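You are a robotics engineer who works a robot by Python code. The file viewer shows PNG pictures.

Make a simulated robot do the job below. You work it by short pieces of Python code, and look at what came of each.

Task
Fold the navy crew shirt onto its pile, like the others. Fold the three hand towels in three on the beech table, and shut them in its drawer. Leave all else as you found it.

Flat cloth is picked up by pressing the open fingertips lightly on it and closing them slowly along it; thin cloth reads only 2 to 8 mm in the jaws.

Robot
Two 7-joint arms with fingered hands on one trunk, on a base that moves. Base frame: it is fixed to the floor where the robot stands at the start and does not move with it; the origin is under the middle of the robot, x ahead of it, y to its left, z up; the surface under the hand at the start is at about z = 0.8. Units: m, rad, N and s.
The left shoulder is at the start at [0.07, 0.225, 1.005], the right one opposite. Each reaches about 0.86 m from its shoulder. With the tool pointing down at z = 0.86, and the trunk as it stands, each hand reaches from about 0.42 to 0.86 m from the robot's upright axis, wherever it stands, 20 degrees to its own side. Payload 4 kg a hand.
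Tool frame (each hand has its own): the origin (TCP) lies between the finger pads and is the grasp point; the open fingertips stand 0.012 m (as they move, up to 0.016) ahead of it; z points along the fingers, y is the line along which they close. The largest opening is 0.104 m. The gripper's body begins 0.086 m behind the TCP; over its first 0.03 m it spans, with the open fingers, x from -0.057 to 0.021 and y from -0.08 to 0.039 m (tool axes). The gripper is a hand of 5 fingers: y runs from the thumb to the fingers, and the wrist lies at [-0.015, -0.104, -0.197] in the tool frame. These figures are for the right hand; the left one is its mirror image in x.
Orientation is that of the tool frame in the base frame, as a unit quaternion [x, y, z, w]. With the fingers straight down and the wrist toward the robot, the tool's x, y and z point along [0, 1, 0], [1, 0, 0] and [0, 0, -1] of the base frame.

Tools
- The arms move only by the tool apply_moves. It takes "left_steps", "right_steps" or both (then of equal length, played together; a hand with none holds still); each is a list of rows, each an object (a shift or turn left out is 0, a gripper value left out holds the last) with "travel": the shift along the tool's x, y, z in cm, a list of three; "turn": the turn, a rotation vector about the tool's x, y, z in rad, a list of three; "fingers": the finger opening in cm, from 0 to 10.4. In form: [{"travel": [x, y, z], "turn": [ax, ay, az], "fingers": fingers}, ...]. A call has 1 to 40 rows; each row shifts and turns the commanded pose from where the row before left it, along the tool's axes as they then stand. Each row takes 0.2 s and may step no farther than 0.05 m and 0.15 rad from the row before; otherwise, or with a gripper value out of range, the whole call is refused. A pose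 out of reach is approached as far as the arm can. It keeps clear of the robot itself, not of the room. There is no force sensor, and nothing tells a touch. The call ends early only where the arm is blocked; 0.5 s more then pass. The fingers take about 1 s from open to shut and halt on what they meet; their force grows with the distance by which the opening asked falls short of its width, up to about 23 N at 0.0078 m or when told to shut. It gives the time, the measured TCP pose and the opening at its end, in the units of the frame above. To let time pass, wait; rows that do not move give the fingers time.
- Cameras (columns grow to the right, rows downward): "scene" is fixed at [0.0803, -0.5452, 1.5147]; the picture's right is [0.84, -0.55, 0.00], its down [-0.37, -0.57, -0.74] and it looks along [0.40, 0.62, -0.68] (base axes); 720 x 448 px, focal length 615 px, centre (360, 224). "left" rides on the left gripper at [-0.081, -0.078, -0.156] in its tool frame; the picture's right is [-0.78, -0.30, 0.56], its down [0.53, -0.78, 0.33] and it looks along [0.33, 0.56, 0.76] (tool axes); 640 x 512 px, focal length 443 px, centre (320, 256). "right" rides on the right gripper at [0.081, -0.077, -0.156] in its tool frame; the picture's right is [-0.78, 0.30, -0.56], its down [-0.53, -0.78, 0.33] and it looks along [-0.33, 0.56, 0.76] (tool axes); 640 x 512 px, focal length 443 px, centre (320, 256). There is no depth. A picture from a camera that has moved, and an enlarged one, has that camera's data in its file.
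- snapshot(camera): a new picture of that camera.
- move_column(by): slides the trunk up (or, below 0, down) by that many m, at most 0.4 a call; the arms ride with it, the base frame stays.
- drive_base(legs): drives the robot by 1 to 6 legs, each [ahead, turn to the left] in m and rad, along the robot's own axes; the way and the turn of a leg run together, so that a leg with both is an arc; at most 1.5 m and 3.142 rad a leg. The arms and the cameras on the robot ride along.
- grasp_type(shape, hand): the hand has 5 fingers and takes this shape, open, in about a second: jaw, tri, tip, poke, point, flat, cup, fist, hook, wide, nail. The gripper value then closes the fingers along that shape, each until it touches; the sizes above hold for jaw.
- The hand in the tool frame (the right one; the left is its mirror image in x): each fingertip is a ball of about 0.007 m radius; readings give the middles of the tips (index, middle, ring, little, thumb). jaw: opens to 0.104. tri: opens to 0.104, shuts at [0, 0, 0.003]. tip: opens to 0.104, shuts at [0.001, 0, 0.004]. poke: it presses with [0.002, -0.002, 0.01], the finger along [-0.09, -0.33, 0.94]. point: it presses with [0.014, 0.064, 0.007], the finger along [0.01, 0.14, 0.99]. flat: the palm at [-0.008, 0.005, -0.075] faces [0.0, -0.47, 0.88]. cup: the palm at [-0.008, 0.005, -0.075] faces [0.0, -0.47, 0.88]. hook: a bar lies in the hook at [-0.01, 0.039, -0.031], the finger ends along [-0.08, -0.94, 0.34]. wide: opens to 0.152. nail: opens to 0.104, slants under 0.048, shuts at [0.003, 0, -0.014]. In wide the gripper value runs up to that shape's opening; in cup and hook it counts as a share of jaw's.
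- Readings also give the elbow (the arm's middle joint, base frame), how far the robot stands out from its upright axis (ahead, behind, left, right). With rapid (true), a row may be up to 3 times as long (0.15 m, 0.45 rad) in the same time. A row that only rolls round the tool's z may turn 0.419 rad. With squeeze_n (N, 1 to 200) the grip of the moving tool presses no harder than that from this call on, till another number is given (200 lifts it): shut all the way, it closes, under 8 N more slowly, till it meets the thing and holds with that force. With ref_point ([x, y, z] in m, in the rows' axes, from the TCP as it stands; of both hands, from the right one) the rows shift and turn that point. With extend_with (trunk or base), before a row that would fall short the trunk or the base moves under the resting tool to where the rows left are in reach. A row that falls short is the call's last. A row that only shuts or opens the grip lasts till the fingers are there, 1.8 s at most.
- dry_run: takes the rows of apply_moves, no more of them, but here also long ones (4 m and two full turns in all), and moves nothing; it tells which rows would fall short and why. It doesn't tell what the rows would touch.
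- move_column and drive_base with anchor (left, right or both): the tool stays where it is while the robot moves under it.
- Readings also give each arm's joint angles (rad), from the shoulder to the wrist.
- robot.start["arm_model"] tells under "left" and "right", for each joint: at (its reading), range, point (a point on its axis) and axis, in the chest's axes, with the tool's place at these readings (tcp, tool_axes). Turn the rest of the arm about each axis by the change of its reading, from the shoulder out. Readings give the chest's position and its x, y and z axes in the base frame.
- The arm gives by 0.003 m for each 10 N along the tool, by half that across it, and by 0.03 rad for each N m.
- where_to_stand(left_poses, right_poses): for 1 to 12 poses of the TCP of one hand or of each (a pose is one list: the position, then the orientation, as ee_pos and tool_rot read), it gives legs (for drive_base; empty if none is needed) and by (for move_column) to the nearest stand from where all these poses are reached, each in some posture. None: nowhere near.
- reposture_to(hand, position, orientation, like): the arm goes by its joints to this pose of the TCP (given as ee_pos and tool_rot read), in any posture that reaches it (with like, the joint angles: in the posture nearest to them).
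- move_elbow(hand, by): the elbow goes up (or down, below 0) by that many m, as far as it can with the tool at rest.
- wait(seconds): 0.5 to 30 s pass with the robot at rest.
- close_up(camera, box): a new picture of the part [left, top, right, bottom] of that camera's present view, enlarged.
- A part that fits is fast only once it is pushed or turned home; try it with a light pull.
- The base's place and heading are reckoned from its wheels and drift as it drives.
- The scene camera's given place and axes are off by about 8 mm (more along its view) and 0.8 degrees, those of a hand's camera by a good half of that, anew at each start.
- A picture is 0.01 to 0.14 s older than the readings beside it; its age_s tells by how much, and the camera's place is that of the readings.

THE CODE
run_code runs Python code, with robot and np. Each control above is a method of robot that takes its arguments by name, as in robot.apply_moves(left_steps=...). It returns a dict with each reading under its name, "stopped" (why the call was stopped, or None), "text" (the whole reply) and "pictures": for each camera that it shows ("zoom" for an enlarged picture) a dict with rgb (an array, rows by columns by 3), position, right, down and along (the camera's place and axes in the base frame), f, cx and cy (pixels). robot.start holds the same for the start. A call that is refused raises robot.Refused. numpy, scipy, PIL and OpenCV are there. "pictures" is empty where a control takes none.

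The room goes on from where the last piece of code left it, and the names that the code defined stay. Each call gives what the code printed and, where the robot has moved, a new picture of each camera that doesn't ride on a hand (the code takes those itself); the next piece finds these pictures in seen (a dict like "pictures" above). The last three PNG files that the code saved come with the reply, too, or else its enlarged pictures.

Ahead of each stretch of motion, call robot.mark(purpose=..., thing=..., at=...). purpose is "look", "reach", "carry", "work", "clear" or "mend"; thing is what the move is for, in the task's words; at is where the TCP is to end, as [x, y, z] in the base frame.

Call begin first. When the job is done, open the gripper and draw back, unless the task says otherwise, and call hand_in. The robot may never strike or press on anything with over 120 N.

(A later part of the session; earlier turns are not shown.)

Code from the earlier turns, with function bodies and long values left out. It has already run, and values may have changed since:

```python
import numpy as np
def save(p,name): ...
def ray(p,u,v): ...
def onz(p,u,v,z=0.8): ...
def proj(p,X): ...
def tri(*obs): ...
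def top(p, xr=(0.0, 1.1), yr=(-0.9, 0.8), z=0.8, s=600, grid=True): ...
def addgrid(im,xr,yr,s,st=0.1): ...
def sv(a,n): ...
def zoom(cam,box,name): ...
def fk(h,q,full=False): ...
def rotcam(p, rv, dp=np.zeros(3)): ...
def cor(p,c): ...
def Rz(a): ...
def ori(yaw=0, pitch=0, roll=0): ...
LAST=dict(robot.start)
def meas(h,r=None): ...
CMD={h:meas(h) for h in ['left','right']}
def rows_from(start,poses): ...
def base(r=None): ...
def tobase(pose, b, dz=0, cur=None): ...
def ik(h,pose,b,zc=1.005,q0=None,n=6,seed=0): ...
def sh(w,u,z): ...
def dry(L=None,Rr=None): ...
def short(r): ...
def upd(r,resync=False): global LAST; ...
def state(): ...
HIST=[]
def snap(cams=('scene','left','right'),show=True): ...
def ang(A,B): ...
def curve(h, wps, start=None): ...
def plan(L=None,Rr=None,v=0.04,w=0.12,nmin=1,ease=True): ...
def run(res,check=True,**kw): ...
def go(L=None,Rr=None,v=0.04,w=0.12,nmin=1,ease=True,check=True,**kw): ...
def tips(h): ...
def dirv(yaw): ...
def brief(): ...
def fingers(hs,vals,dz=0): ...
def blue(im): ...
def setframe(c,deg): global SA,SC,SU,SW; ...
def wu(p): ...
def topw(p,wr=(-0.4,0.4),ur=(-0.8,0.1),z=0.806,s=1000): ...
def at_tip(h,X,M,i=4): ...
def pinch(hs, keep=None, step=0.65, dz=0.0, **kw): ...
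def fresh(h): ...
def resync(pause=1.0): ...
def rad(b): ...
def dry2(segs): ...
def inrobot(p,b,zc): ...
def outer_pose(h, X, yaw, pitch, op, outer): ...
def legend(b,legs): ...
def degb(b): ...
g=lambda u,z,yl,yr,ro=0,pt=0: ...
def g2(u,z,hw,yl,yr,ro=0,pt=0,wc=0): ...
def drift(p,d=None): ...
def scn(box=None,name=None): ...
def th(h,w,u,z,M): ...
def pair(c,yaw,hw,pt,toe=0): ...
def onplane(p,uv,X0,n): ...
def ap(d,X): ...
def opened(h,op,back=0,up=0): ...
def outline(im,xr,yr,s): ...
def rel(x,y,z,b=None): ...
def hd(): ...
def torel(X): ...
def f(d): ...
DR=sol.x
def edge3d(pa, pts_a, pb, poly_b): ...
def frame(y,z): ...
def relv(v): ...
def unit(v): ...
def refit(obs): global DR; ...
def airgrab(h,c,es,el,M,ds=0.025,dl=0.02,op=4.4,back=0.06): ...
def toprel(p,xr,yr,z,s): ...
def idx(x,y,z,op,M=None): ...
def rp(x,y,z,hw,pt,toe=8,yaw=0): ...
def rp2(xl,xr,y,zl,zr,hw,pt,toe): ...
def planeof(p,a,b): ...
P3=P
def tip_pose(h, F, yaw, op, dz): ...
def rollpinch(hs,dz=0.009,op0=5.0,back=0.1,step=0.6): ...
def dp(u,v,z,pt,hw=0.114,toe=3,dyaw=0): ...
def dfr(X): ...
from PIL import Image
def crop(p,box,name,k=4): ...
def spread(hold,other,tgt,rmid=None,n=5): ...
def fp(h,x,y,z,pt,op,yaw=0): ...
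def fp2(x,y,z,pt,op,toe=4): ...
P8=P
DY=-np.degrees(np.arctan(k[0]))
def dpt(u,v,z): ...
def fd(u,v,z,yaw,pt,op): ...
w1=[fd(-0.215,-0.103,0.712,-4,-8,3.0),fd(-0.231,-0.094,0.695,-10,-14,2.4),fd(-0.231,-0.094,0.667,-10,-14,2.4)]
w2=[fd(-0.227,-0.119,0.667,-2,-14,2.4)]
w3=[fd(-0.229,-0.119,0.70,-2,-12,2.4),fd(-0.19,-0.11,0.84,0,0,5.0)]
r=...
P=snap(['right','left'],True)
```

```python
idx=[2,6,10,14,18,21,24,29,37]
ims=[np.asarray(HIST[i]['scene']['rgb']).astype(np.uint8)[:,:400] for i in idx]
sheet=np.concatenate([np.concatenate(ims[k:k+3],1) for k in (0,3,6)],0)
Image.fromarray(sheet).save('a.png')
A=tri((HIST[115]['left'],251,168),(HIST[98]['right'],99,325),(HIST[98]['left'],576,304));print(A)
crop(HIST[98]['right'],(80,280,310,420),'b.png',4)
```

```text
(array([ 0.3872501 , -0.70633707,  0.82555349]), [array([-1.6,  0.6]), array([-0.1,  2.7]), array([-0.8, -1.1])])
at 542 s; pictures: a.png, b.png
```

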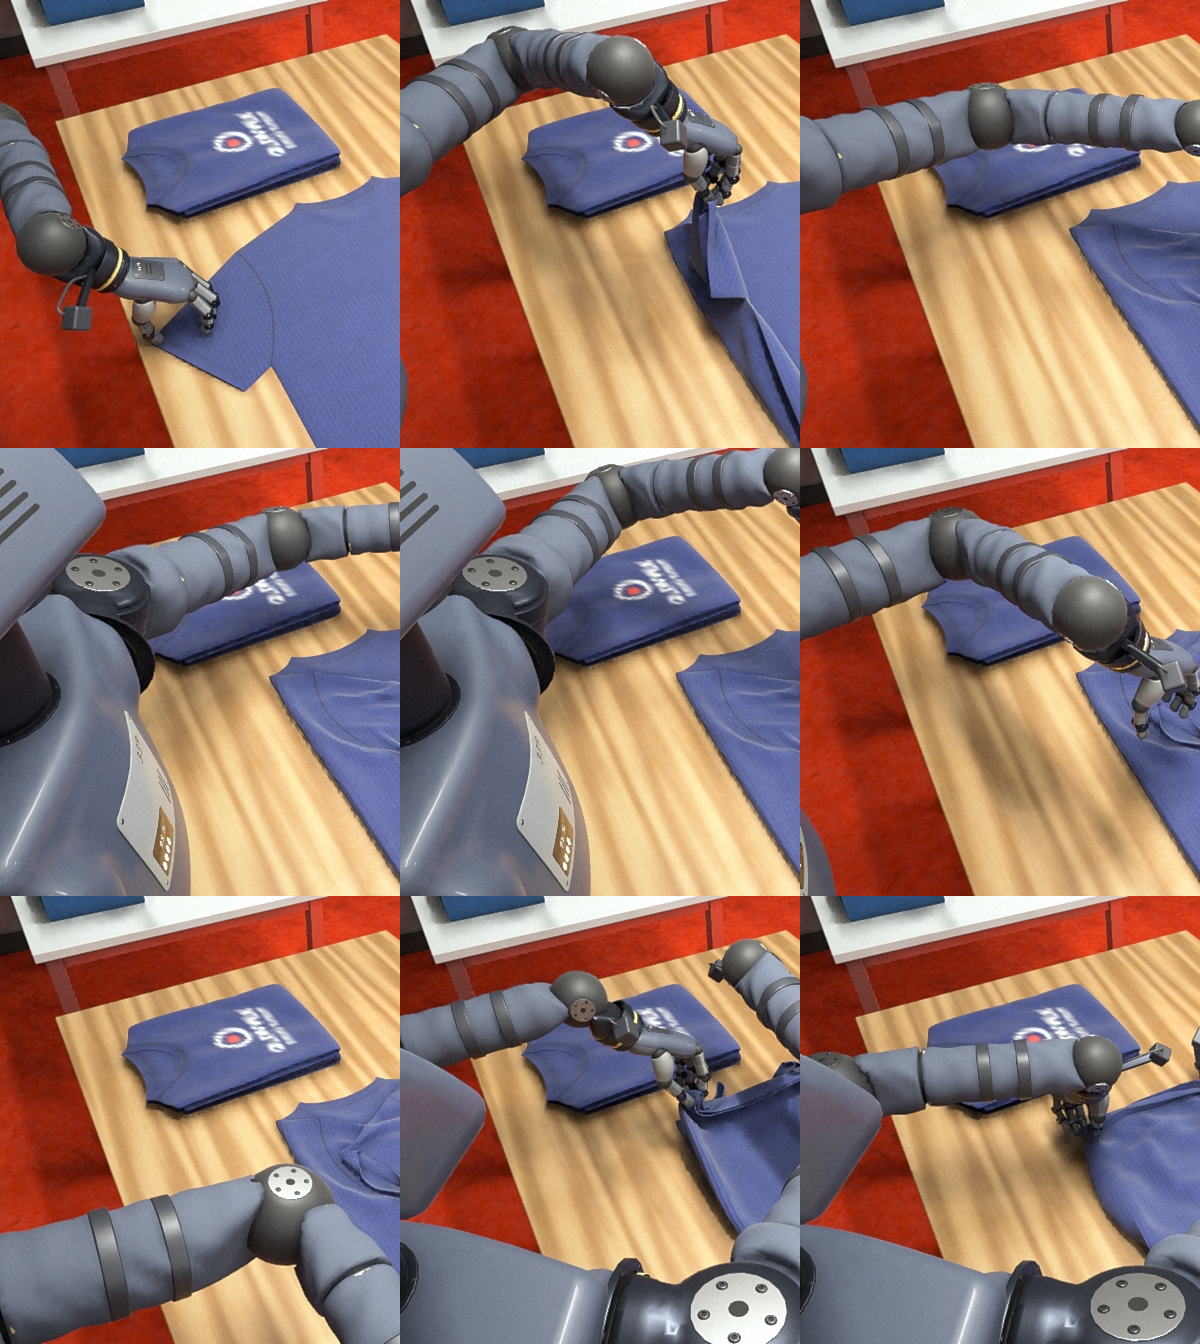

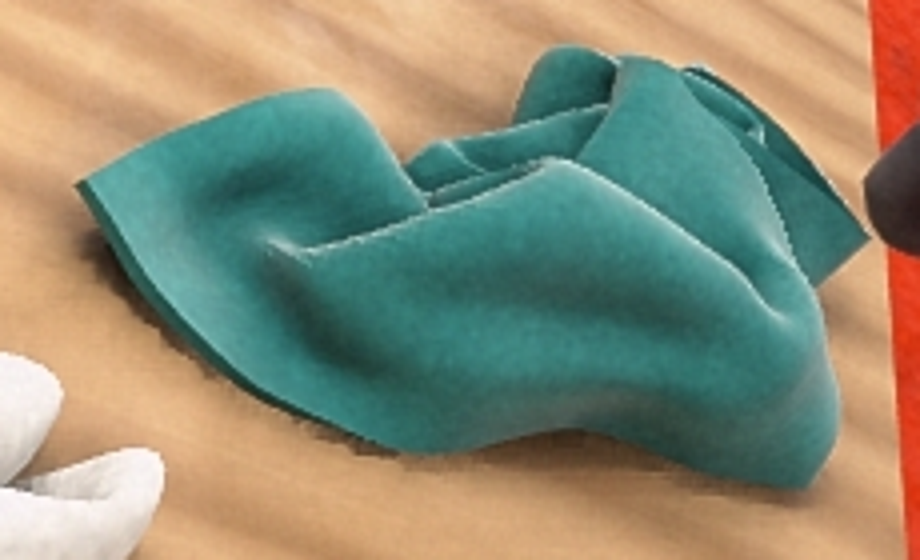

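```python
STK=dict(v=-0.018,near=-0.235,far=-0.068)
robot.mark(purpose='reach',thing='corner of the green hand towel',at=[0.40,-0.73,0.82])
r=upd(robot.drive_base(legs=[[0,-0.46]]));print(r['stopped'])
resync(0.3);state()
b=base()
for yaw,pt in ((-20,40),(-25,45)):
    print(ik('left',(np.array([0.41,-0.725,0.825]),ori(yaw,pt)),b,1.105,q0=LAST['left_joint angles'],n=1))
P=snap(['left','right'],True)
```

```text
None
left pos [-0.1609 -0.6175  0.9001] err [0. 0. 0.] rerr [ 0. -0.  0.] w 0.0498 q [ 1.82  0.46 -1.84  2.32  1.17 -1.76  2.34] elb [0.052, -0.464, 1.178]
right pos [-0.3468 -0.8672  0.8443] err [0. 0. 0.] rerr [-0. -0.  0.] w 0.0473 q [ 1.18  0.94 -1.26  1.85  1.18 -1.    0.28] elb [-0.742, -0.739, 1.032]
base [-0.4314, -0.2881, -1.12] chest [-0.4271, -0.29, 1.1074] t 543.7
(array([ 1.4129287 ,  0.71073273, -2.06563   ,  0.81613533,  0.16490111,
       -0.80571232,  2.06456068]), np.float64(2.8527547341127496e-15), np.float64(0.4999999999996496))
(array([ 1.38213125,  0.7487122 , -2.06563   ,  0.85290349, -0.05756062,
       -0.79287344,  2.22366192]), np.float64(6.77599954797753e-16), np.float64(0.499999999999996))
at 544 s; pictures: scene, left.png, right.png
```

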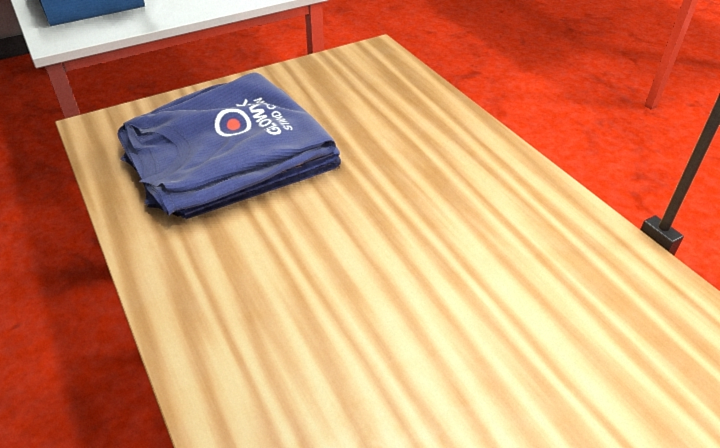

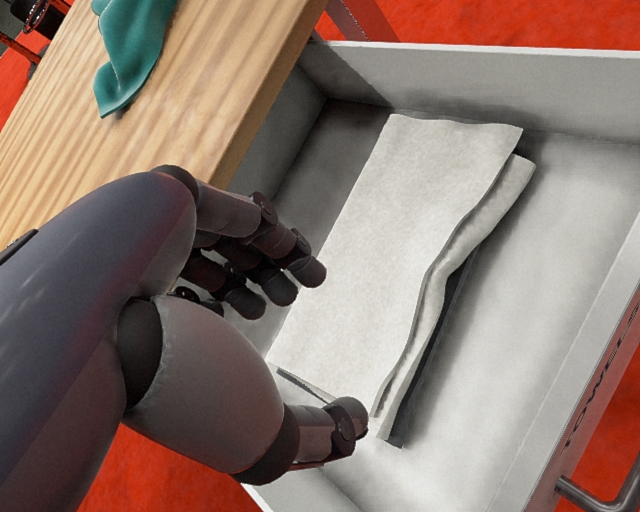

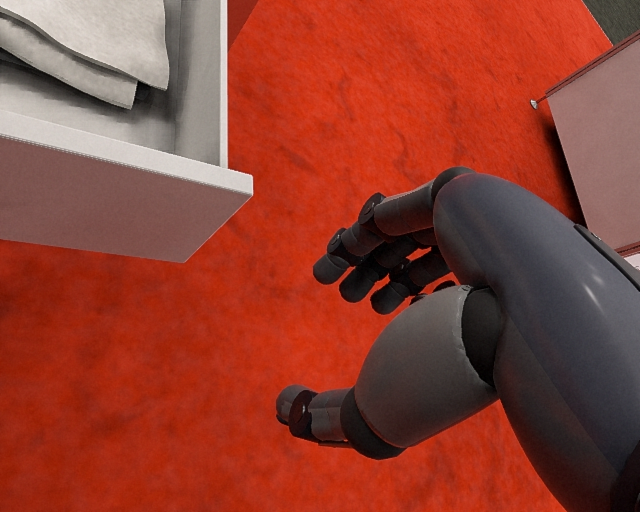

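```python
Pq=P
Lw=[(np.array([0.05,-0.67,0.90]),ori(-28,14),4.4),(np.array([0.22,-0.685,0.885]),ori(-24,28),4.2),(np.array([0.335,-0.695,0.86]),ori(-20,36),4.0)]
r=go(Lw,None,v=0.04)
state()
P=snap(['left'],True)
```

```text
left pos [ 0.336  -0.6933  0.8571] err [ 1.   1.7 -2.9] rerr [0.001 0.005 0.005] w 0.0404 q [ 1.62  0.91 -2.14  1.38  0.24 -1.1   2.01] elb [0.125, -0.341, 1.107]
right pos [-0.3465 -0.8676  0.844 ] err [ 0.3 -0.4 -0.3] rerr [-0.003  0.    -0.002] w 0.0473 q [ 1.18  0.94 -1.26  1.85  1.18 -1.    0.28] elb [-0.742, -0.739, 1.032]
base [-0.4314, -0.2881, -1.12] chest [-0.4266, -0.2897, 1.1068] t 547.3
at 547 s; pictures: scene, left.png
```

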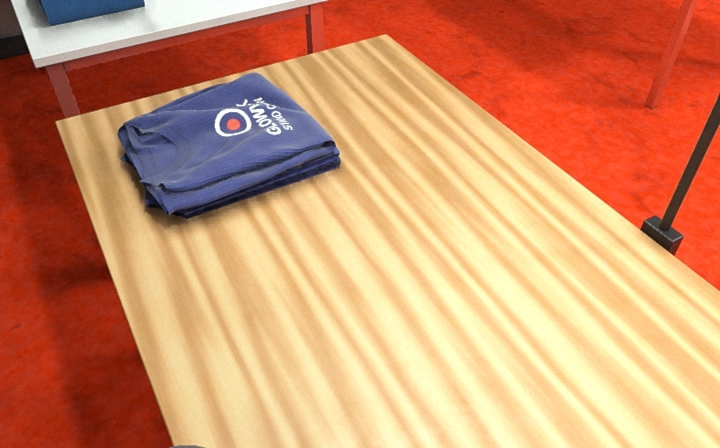

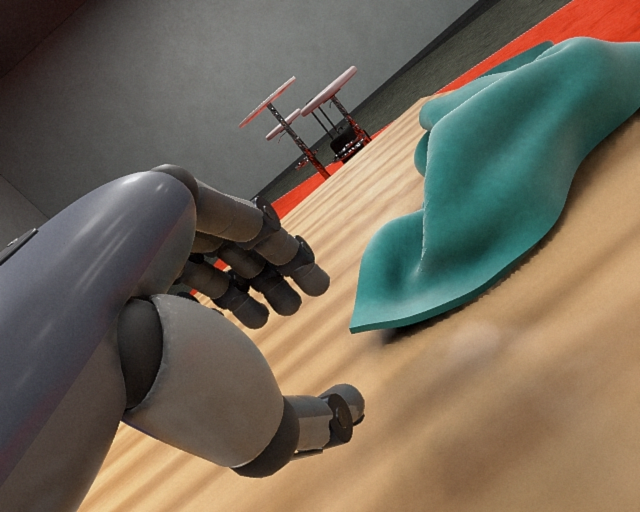

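```python
Pr=P
zl=zoom('left',[320,190,560,382],'zl.png')
crop(Pq['left'],(70,0,200,135),'a.png',6)
print(tri((P['left'],350,330),(Pq['left'],102,117)))
for z in (0.805,0.815,0.825): print(z,[np.round(onz(P['left'],*uv,z),3).tolist() for uv in [(350,330),(400,324),(450,305),(500,273),(555,222)]])
```

```text
(array([ 0.39295816, -0.70060654,  0.82242774]), [array([-0.8, -0.1]), array([ 0.4, -0. ])])
0.805 [[0.427, -0.698, 0.805], [0.391, -0.725, 0.805], [0.372, -0.752, 0.805], [0.365, -0.781, 0.805], [0.368, -0.821, 0.805]]
0.815 [[0.407, -0.7, 0.815], [0.374, -0.724, 0.815], [0.357, -0.749, 0.815], [0.35, -0.777, 0.815], [0.352, -0.814, 0.815]]
0.825 [[0.387, -0.701, 0.825], [0.357, -0.724, 0.825], [0.341, -0.747, 0.825], [0.334, -0.772, 0.825], [0.337, -0.806, 0.825]]
at 547 s; pictures: zl.png, a.png
```

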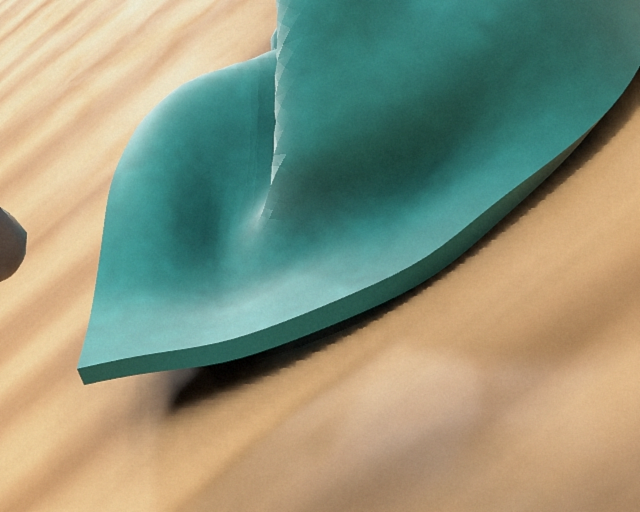

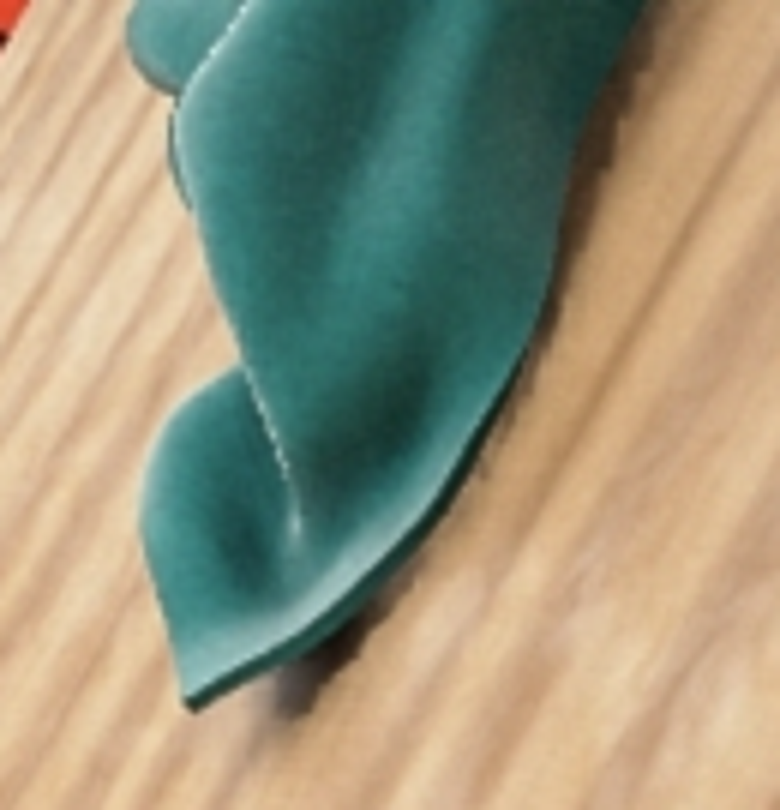

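```python
A=np.array([0.393,-0.7006,0]);yawA=-30;n_=dirv(yawA);es=dirv(yawA-90)
def tp(d,s,z,pt,op): return (*outer_pose('left',A+n_*d+es*s+[0,0,z],yawA,pt,op,'thumb'),op)
w=[tp(-0.035,0.012,0.828,30,4.0),tp(-0.014,0.019,0.8088,24,4.0)]
robot.mark(purpose='reach',thing='corner of the green hand towel',at=list(tp(0.022,0.025,0.8085,30,0.8)[0]))
print(short(dry([x[:2] for x in w]+[tp(0.022,0.025,0.8085,30,0.8)[:2]],None)))
r=go(w,None,v=0.02)
brief()
P=snap(['left'],True)
```

```text
every row is in reach
l cmdz 0.8223 err [0.1 2.1 1.3] rerr [1. 6. 1.] w 0.0400 tipz [0.8239 0.8236 0.8283 0.8028] tooltipz [ 4.   4.  -0.5  2.9]
r cmdz 0.8443 err [-0.5  0.1  0.1] rerr [-2. -1. -2.] w 0.0473 tipz [0.8337 0.834  0.8375 0.8345] tooltipz [ 3.7  3.3 -0.2  3. ]
at 549 s; pictures: scene, left.png
```

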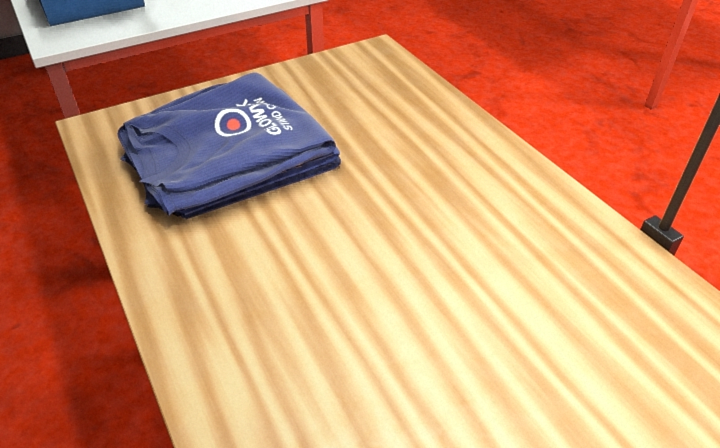

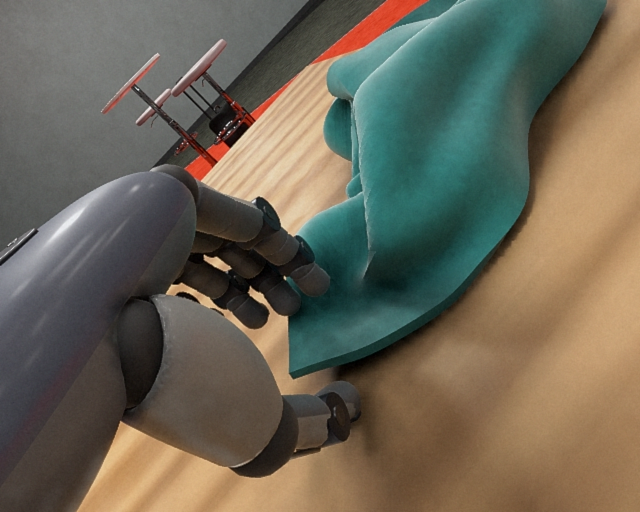

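```python
seq=[tp(-0.006,0.019,0.8082,25,3.6),tp(0.002,0.020,0.8082,26,3.0),tp(0.009,0.022,0.8082,27,2.4),tp(0.015,0.025,0.8082,28,1.8),tp(0.020,0.027,0.8082,29,1.2),tp(0.023,0.028,0.8082,30,0.6)]
seq+= [(seq[-1][0],seq[-1][1],0.0),(seq[-1][0],seq[-1][1],None)]
robot.mark(purpose='work',thing='pinch a corner of the green hand towel',at=list(seq[-1][0]))
r=run({'left':seq})
brief()
zoom('left',[220,220,440,440],'zl.png')
```

```text
l cmdz 0.8156 err [ 0.1  1.5 -2.2] rerr [-2.  3.  2.] w 0.0054 tipz [0.8085 0.8077 0.8091 0.807 ] tooltipz [ 4.   4.4  0.2 -1.4]
r cmdz 0.8443 err [-0.2 -0.5 -0.3] rerr [-3.  0. -2.] w 0.0473 tipz [0.8332 0.8336 0.8371 0.8341] tooltipz [ 3.7  3.3 -0.2  3. ]
at 552 s; pictures: scene, zl.png
```

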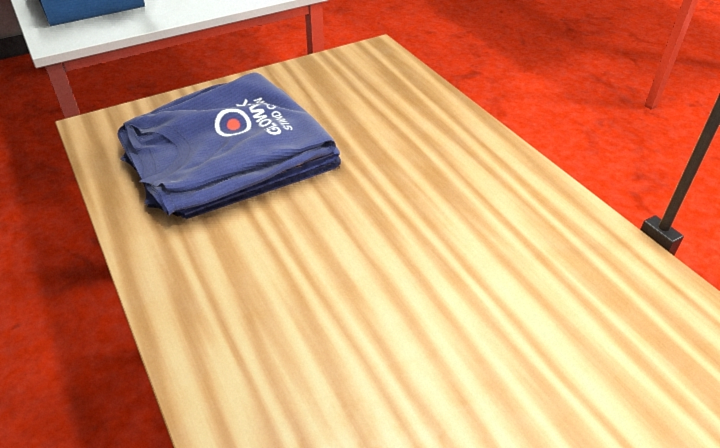

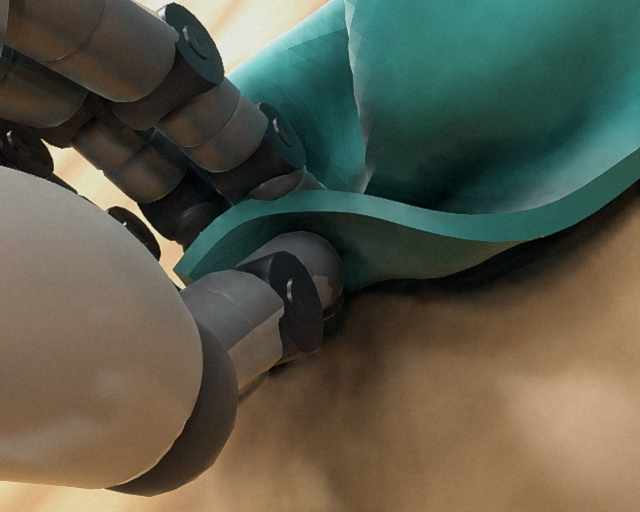

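```python
p,M=CMD['left']
Lw=[(p+[-0.005,0.01,0.07],ori(-30,32)),(np.array([0.37,-0.72,1.05]),ori(-32,38)),(np.array([0.31,-0.73,1.22]),ori(-36,45)),(np.array([0.24,-0.735,1.32]),ori(-42,50)),(rel(0.68,0.30,1.345),ori(hd()+14,50))]
def gfr(az,dn=0.15):
    z=unit(dirv(az)+[0,0,-dn]);return frame(dirv(az-90),z)
Rw=[(rel(0.58,-0.17,0.95),frame(dirv(hd()-5)+[0,0,0.15],unit(dirv(hd()+80)*0.45+[0,0,-0.85])),5.0),(rel(0.66,-0.11,1.11),gfr(hd()+72),5.0)]
robot.mark(purpose='work',thing='lift the green hand towel by a corner',at=list(Lw[-1][0]))
r=go(Lw,Rw,v=0.03)
brief();state()
P=snap(['left','right'],True)
```

```text
l cmdz 1.3450 err [ 2.3  0.3 -2.7] rerr [ 2.  5. -1.] w 0.0048 tipz [1.3412 1.3391 1.3383 1.3347] tooltipz [ 3.4  3.8 -0.1 -0.2]
r cmdz 1.1100 err [ 0.5 -0.1 -0.4] rerr [2. 3. 2.] w 0.0473 tipz [1.108  1.0911 1.0753 1.1022] tooltipz [ 3.7  3.3 -0.2  3. ]
left pos [ 0.1372 -0.7693  1.3423] err [ 2.3  0.3 -2.7] rerr [ 0.002  0.005 -0.001] w 0.0048 q [ 2.42  0.79 -1.9   1.55  0.83 -1.04  1.18] elb [0.079, -0.308, 1.286]
right pos [-0.2424 -0.9303  1.1096] err [ 0.5 -0.1 -0.4] rerr [0.002 0.003 0.002] w 0.0473 q [ 1.04  0.81 -0.78  1.8   0.96 -0.59  1.77] elb [-0.713, -0.742, 0.999]
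base [-0.4314, -0.2882, -1.12] chest [-0.4266, -0.2899, 1.1069] t 558.6
at 560 s; pictures: scene, left.png, right.png
```

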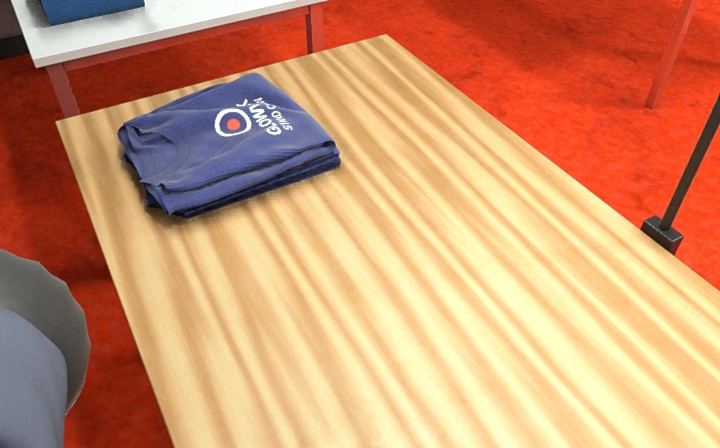

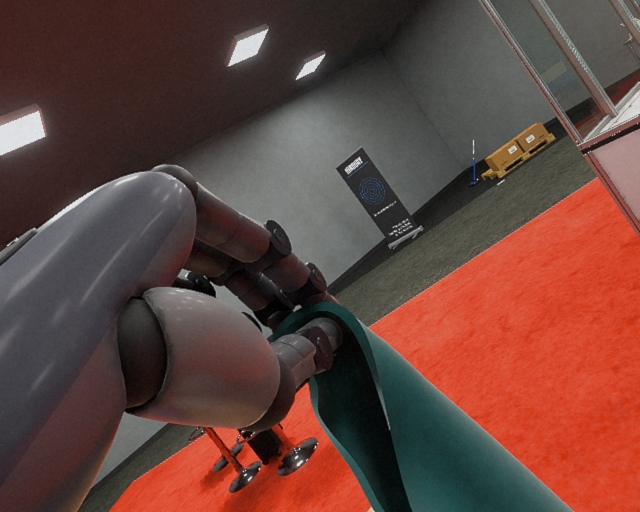

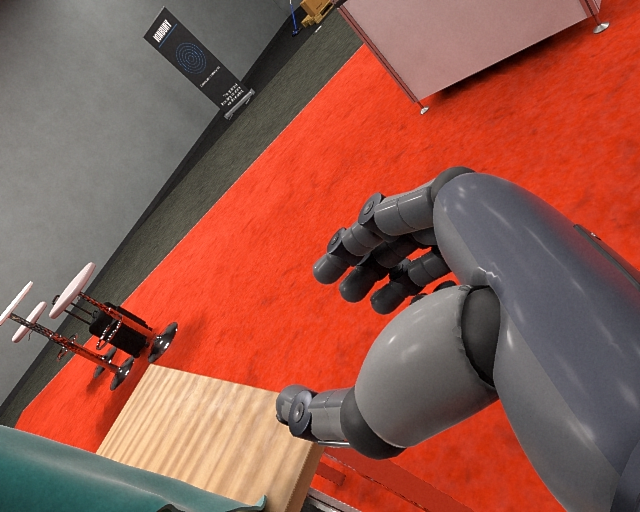

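```python
robot.mark(purpose='carry',thing='green hand towel to the free part of the table',at=[0.52,-0.05,1.345])
r=upd(robot.drive_base(legs=[[0,1.11],[0.25,0]]));print(r['stopped'])
resync(0.5);state()
P=snap(['left','right'],True)
```

```text
None
left pos [ 0.5159 -0.0457  1.3428] err [0. 0. 0.] rerr [ 0. -0.  0.] w 0.0046 q [ 2.42  0.8  -1.89  1.55  0.83 -1.04  1.18] elb [0.086, 0.129, 1.286]
right pos [ 0.4724 -0.4557  1.1097] err [0. 0. 0.] rerr [-0.  0. -0.] w 0.0473 q [ 1.03  0.81 -0.78  1.8   0.96 -0.58  1.77] elb [0.079, -0.774, 0.998]
base [-0.18, -0.3042, -0.059] chest [-0.1766, -0.3039, 1.1069] t 565.5
at 568 s; pictures: scene, left.png, right.png
```

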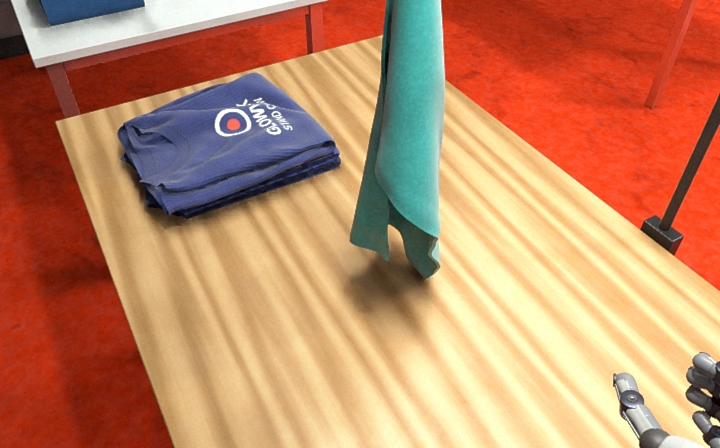

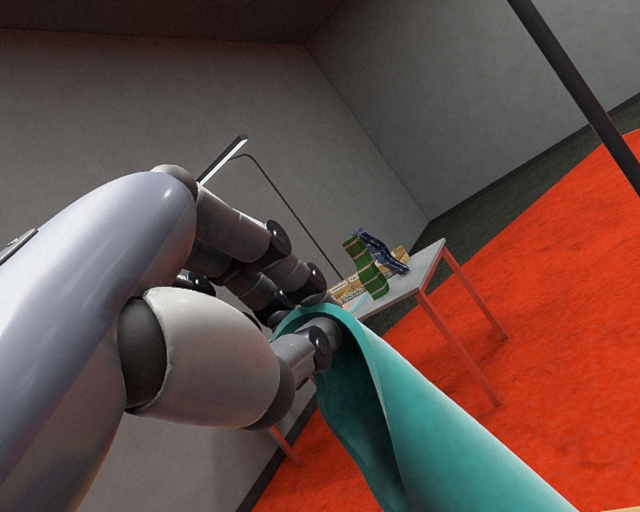

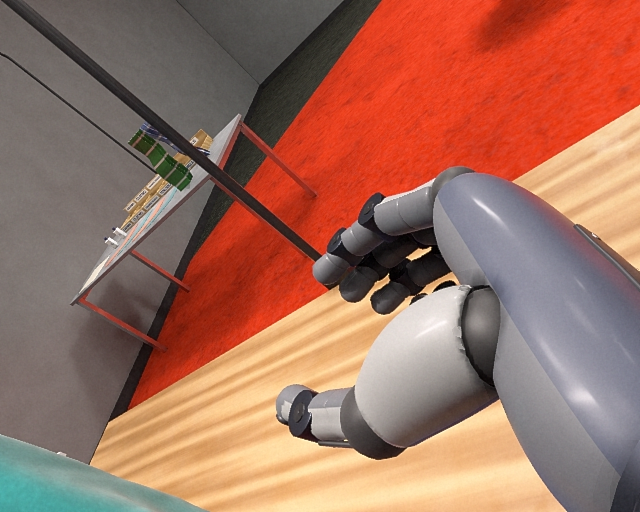

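```python
S=scn([290,60,530,290],'zs.png')
S0=drift(snap(['scene'],False)['scene'])
# check drift with the right thumb tip
print(np.round(proj(S0,tips('right')[4])),np.round(proj(S0,tips('right')[0])))
zl=zoom('left',[280,300,544,512],'zl.png')
```

```text
[636. 397.] [716. 376.]
at 573 s; pictures: zs.png, zl.png
```

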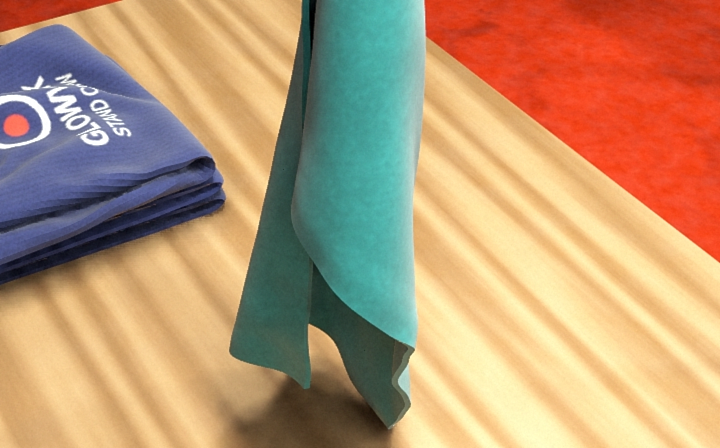

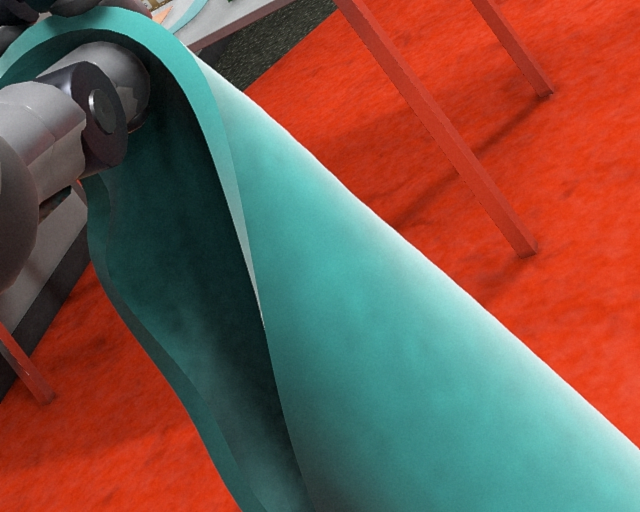

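```python
b=base();H0=hd()
def okL(x,y,yaw,pt,roll=0,zc=1.107,z=1.345):
    q,e,m=ik('left',(rel(x,y,z),ori(H0+yaw,pt,roll)),b,zc,q0=LAST['left_joint angles'],n=1);return e<0.001 and m>0.12,q
def okR(x,y,phi,dn=0.15,zc=1.107,z=1.12):
    q,e,m=ik('right',(rel(x,y,z),gfr(H0+phi,dn)),b,zc,q0=LAST['right_joint angles'],n=1);return e<0.001 and m>0.12,q
for (x,y) in ((0.55,0.1),(0.55,0.0),(0.62,0.1),(0.62,0.0),(0.62,-0.08),(0.68,0.1),(0.68,0.0)):
    best={}
    for pt in (25,50):
        mx=None
        for yaw in range(20,125,10):
            if okL(x,y,yaw,pt)[0]: mx=yaw
            else: break
        best[pt]=mx
    mn=None
    for phi in range(30,-80,-10):
        if okR(x-0.03,y,phi)[0]: mn=phi
        else: break
    print((x,y),best,mn)
```

```text
(0.55, 0.1) {25: 50, 50: 50} None
(0.55, 0.0) {25: 40, 50: 40} 20
(0.62, 0.1) {25: 50, 50: 50} 30
(0.62, 0.0) {25: 30, 50: 40} 10
(0.62, -0.08) {25: None, 50: 20} 0
(0.68, 0.1) {25: 40, 50: 50} 20
(0.68, 0.0) {25: 20, 50: 30} 10
at 573 s; pictures: none, as the robot has not moved
```

```python
def gf(az,up):
    z=dirv(az)*np.cos(np.radians(up))+np.array([0,0,np.sin(np.radians(up))]);return frame(dirv(az-90),z)
for (x,y,yaw,pt) in ((0.66,0.10,48,50),(0.66,0.10,58,50),(0.66,0.12,65,60),(0.66,0.12,65,75),(0.66,0.12,75,85),(0.70,0.15,65,60)):
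    print(x,y,yaw,pt,short(dry([(rel(x,y,1.345),ori(H0+yaw,pt)),(rel(x,y,1.305),ori(H0+yaw,pt))],None))[:150])
for (x,y,phi,up) in ((0.54,0.02,25,15),(0.54,0.02,15,25),(0.64,0.05,20,20),(0.64,0.05,10,25),(0.64,0.05,0,30)):
    print(x,y,phi,up,short(dry(None,[(rel(0.6,-0.05,1.07),gf(H0+45,5)),(rel(x,y,1.06),gf(H0+phi,up))]))[:150])
```

```text
0.66 0.1 48 50 every row is in reach
0.66 0.1 58 50 every row is in reach
0.66 0.12 65 60 every row is in reach
0.66 0.12 65 75 every row is in reach
0.66 0.12 75 85 every row is in reach
0.7 0.15 65 60 every row is in reach
0.54 0.02 25 15 every row is in reach
0.54 0.02 15 25 every row is in reach
0.64 0.05 20 20 every row is in reach
0.64 0.05 10 25 right hand would fall short: row 2 (row 2: the arm would meet the robot's body; short by 0.012 m and 0.07 rad; another posture of the arm reaches the 
0.64 0.05 0 30 right hand would fall short: row 2 (row 2: joint 7 at its end (1 is at the shoulder); short by 0.026 m and 0.227 rad; another posture of the arm reach
at 573 s; pictures: scene
```

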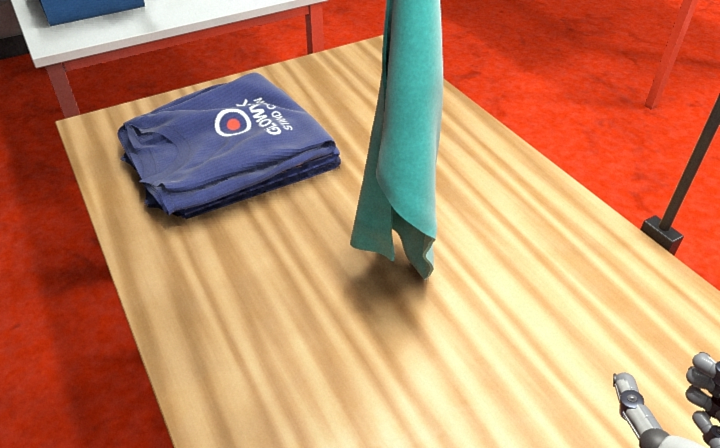

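```python
for (x,y) in ((0.66,0.12),(0.62,0.08),(0.66,0.18)):
  for pt in (50,65,80):
    mx=None
    for yaw in range(60,131,10):
        t=short(dry([(rel(x,y+0.05,1.345),ori(H0+45,pt)),(rel(x,y,1.345),ori(H0+yaw,pt)),(rel(x,y,1.31),ori(H0+yaw,pt))],None))
        if 'every' in t: mx=yaw
        else: break
    print(x,y,pt,mx,t[:110])
```

```text
0.66 0.12 50 60 left hand would fall short: row 2 (row 2: the arm would meet the robot's body; short by 0.008 m and 0.07 rad; 
0.66 0.12 65 70 left hand would fall short: row 2, 3 (row 2: the arm is stretched; short by 0.011 m and 0.122 rad; no clear po
0.66 0.12 80 70 left hand would fall short: row 2 (row 2: the arm is stretched; short by 0.003 m and 0.035 rad; another postur
0.62 0.08 50 60 left hand would fall short: row 2, 3 (row 2: the arm would meet the robot's body; short by 0.011 m and 0.105 r
0.62 0.08 65 70 left hand would fall short: row 2, 3 (row 2: the arm would meet the robot's body; short by 0.019 m and 0.227 r
0.62 0.08 80 80 left hand would fall short: row 2, 3 (row 2: the arm would meet the robot's body; short by 0.01 m and 0.157 ra
0.66 0.18 50 70 left hand would fall short: row 2, 3 (row 2: the arm is stretched; short by 0.007 m and 0.087 rad; the last po
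0.66 0.18 65 80 left hand would fall short: row 2, 3 (row 2: the arm is stretched; short by 0.009 m and 0.14 rad; the last pos
0.66 0.18 80 80 left hand would fall short: row 2 (row 2: the arm is stretched; short by 0.003 m and 0.052 rad; another postur
at 573 s; pictures: scene
```

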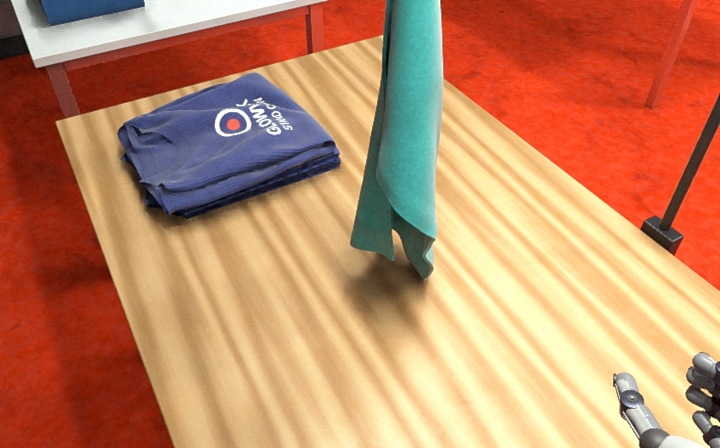

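```python
Lw=[(rel(0.67,0.20,1.345),ori(H0+42,57)),(rel(0.66,0.12,1.335),ori(H0+67,65))]
Rw=[(rel(0.60,-0.06,1.09),gf(H0+50,2),7.0),(rel(0.565,0.02,1.075),gf(H0+35,8),8.0)]
robot.mark(purpose='reach',thing='hanging corner of the green hand towel',at=list(Rw[-1][0]))
r=go(Lw,Rw,v=0.02,w=0.07)
if r: r=go([(rel(0.66,0.12,1.305),ori(H0+67,65))],None,v=0.015)
state()
P=snap(['left','right'],True)
```

```text
left pos [ 0.4875 -0.2231  1.3047] err [ 1.6  0.2 -0.3] rerr [ 0.005  0.001 -0.   ] w 0.0045 q [ 2.16 -0.2  -2.09  0.81  0.6  -2.    1.46] elb [0.174, -0.18, 1.276]
right pos [ 0.3852 -0.3167  1.0755] err [0.  0.9 0.5] rerr [-0.001  0.004 -0.002] w 0.0804 q [ 0.55  0.04 -0.86  2.08 -0.83 -1.28  2.45] elb [0.063, -0.54, 0.831]
base [-0.18, -0.3042, -0.059] chest [-0.1762, -0.3041, 1.1067] t 578.7
at 580 s; pictures: scene, left.png, right.png
```

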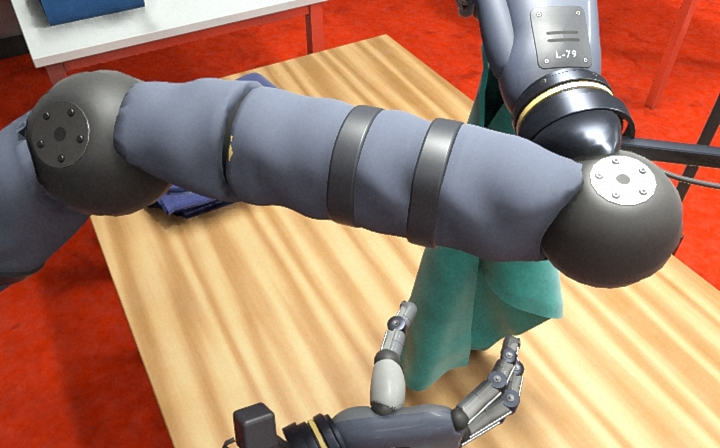

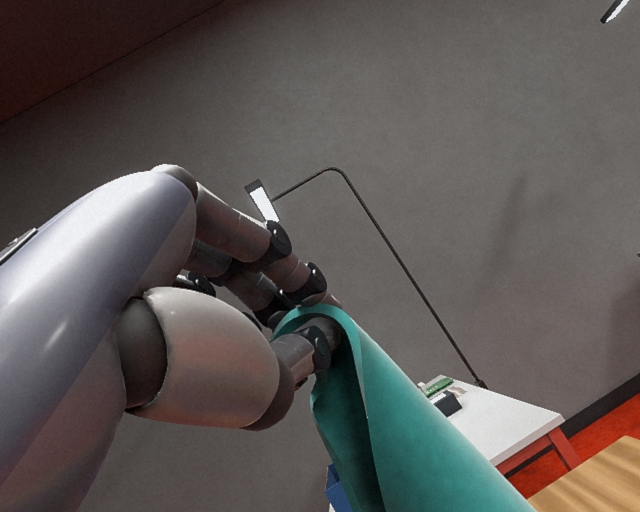

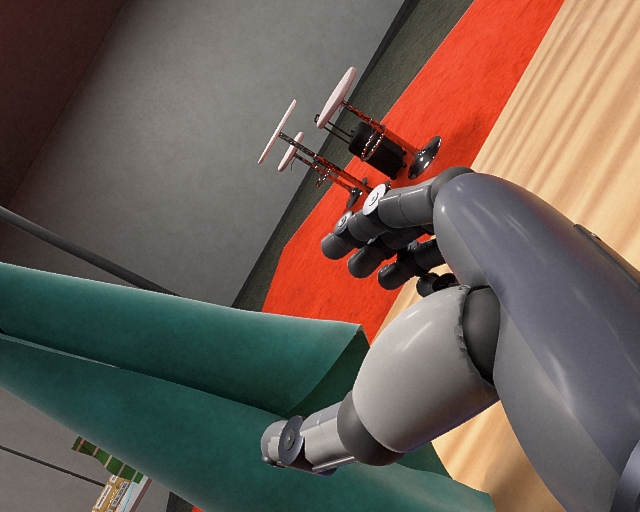

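```python
robot.mark(purpose='mend',thing='rolled green hand towel',at=list(CMD['right'][0]))
r=upd(robot.move_column(by=0.15,anchor='both'));print(r['stopped'],r['text'][:200])
resync(0.5);state()
P=snap(['scene','left','right'],False);save(P['right'],'right.png');S=scn([400,220,640,400],'zs.png')
```

```text
None time_s: 583.0
left_ee_pos: [0.4871, -0.2231, 1.3038]
left_tool_rot: [0.194, 0.822, 0.521, 0.121]
left_gripper_width: 0.0045
left_shape: jaw
left_fingertips: [[-0.0069, 0.0114, 0.0042], [0.012, 0.0082,
left pos [ 0.4862 -0.224   1.3041] err [0. 0. 0.] rerr [-0. -0. -0.] w 0.0045 q [ 2.11 -0.29 -2.48  1.04  1.06 -2.01  1.94] elb [0.177, -0.204, 1.404]
right pos [ 0.3845 -0.3168  1.0745] err [0. 0. 0.] rerr [ 0. -0.  0.] w 0.0804 q [ 0.34  0.16 -0.97  1.86 -1.13 -1.09  2.91] elb [-0.002, -0.577, 0.95]
base [-0.18, -0.3042, -0.059] chest [-0.1763, -0.304, 1.2564] t 583.0
at 583 s; pictures: scene, right.png, zs.png
```

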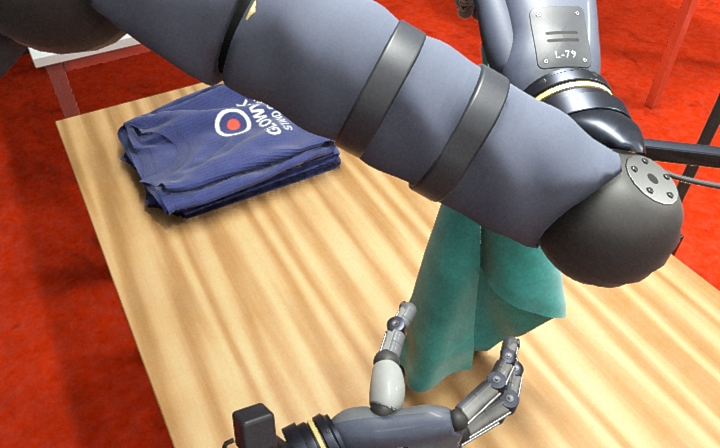

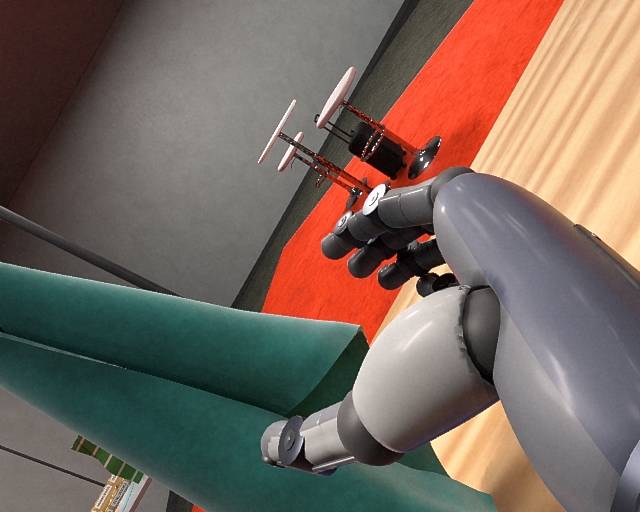

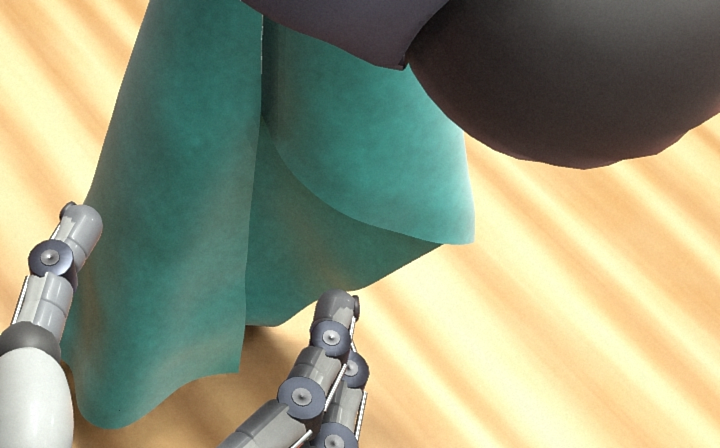

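```python
state()
P=snap(['scene','right'],False)
S=scn([400,220,640,400],'zs.png');zr=zoom('right',[230,290,430,450],'zr.png')
T=tips('right');print(np.round(proj(drift(S),T[4])),np.round(proj(drift(S),T[0])),DR)
```

```text
left pos [ 0.4862 -0.224   1.3041] err [0. 0. 0.] rerr [-0. -0. -0.] w 0.0045 q [ 2.11 -0.29 -2.48  1.04  1.06 -2.01  1.94] elb [0.177, -0.204, 1.404]
right pos [ 0.3845 -0.3168  1.0745] err [0. 0. 0.] rerr [ 0. -0.  0.] w 0.0804 q [ 0.34  0.16 -0.97  1.86 -1.13 -1.09  2.91] elb [-0.002, -0.577, 0.95]
base [-0.18, -0.3042, -0.059] chest [-0.1763, -0.304, 1.2564] t 583.0
[ 87. 254.] [349. 339.] [0.06207463 0.00634119 0.0063482 ]
at 583 s; pictures: zs.png, zr.png
```

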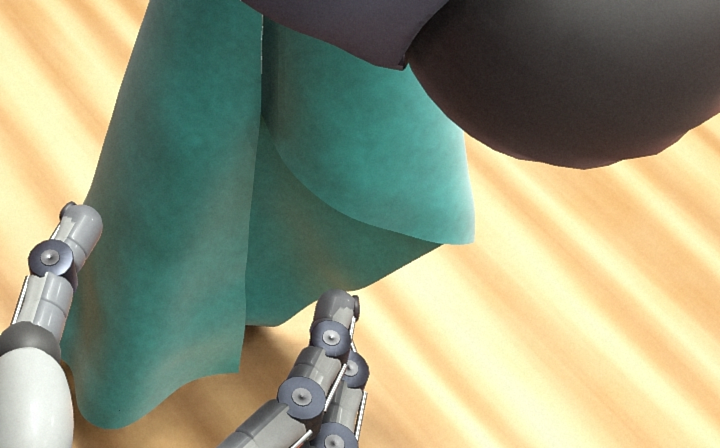

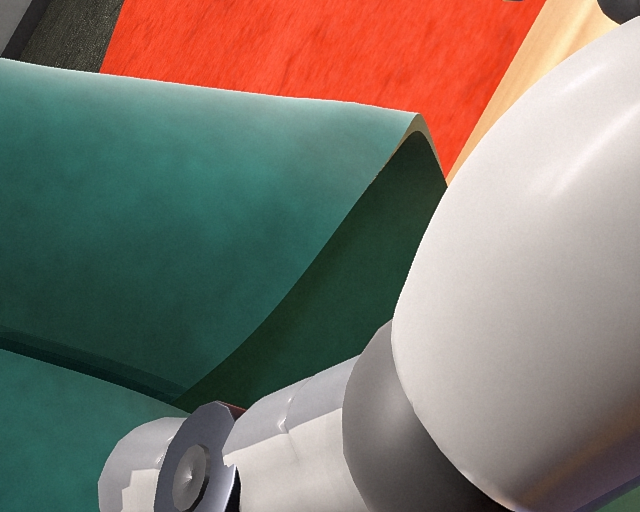

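```python
DR_old=DR.copy()
refit([(S,T[4],np.array([83,224])),(S,T[0],np.array([336,310]))])
Sd=drift(S)
poly=[(262,120),(280,160),(310,192),(350,216),(400,233),(440,243),(472,243)]
G=meas('left')[0]
for X,e in edge3d(zr,[(180,400),(240,345),(290,287),(340,215),(385,160),(415,118)],Sd,poly): print(np.round(torel(X),3),round(e,1),round(np.linalg.norm(X-G),3))
for X,e in edge3d(zr,[(432,140),(445,180)],Sd,[(472,243),(440,245),(400,267),(350,292),(300,315)]): print('far',np.round(torel(X),3),round(e,1),round(np.linalg.norm(X-G),3))
```

```text
DR [0.0621 0.0063 0.0063] -> [ 0.0562 -0.0056  0.0078] [-0.8  0.8  0.7 -0.8  0.4]
[0.649 0.087 1.04 ] 0.3 0.266
[0.648 0.072 1.035] 0.3 0.273
[0.651 0.058 1.031] 0.5 0.28
[0.662 0.043 1.025] 0.4 0.289
[0.682 0.032 1.014] 0.1 0.304
[0.709 0.023 1.002] 0.1 0.321
far [0.666 0.021 1.014] 0.3 0.307
far [0.72  0.034 0.982] 0.1 0.338
at 583 s; pictures: none, as the robot has not moved
```

```python
Rw=[(rel(0.62,-0.04,1.058),gf(H0+62,4),7.0),(rel(0.695,-0.025,1.046),gf(H0+90,0),6.6)]
robot.mark(purpose='mend',thing='rolled lobe of the green hand towel',at=list(rel(0.695,0.055,1.046)))
print(short(dry(None,[w[:2] for w in Rw]+[(rel(0.695,0.055,1.046),gf(H0+90,0))])))
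r=go(None,Rw,v=0.03)
state()
P=snap(['right'],True);S=scn([400,220,690,400],'zs.png')
```

```text
every row is in reach
left pos [ 0.4869 -0.2234  1.3048] err [0.7 0.6 0.7] rerr [-0.003  0.003  0.002] w 0.0045 q [ 2.11 -0.28 -2.48  1.04  1.06 -2.01  1.94] elb [0.177, -0.204, 1.406]
right pos [ 0.5133 -0.3703  1.0458] err [ 1.  -0.2 -0.2] rerr [ 0.003 -0.001 -0.002] w 0.064 q [ 0.96  0.5  -1.17  1.11 -0.1   0.41  2.7 ] elb [0.121, -0.688, 1.092]
base [-0.18, -0.3042, -0.059] chest [-0.1762, -0.3042, 1.2577] t 586.8
at 587 s; pictures: scene, right.png, zs.png
```

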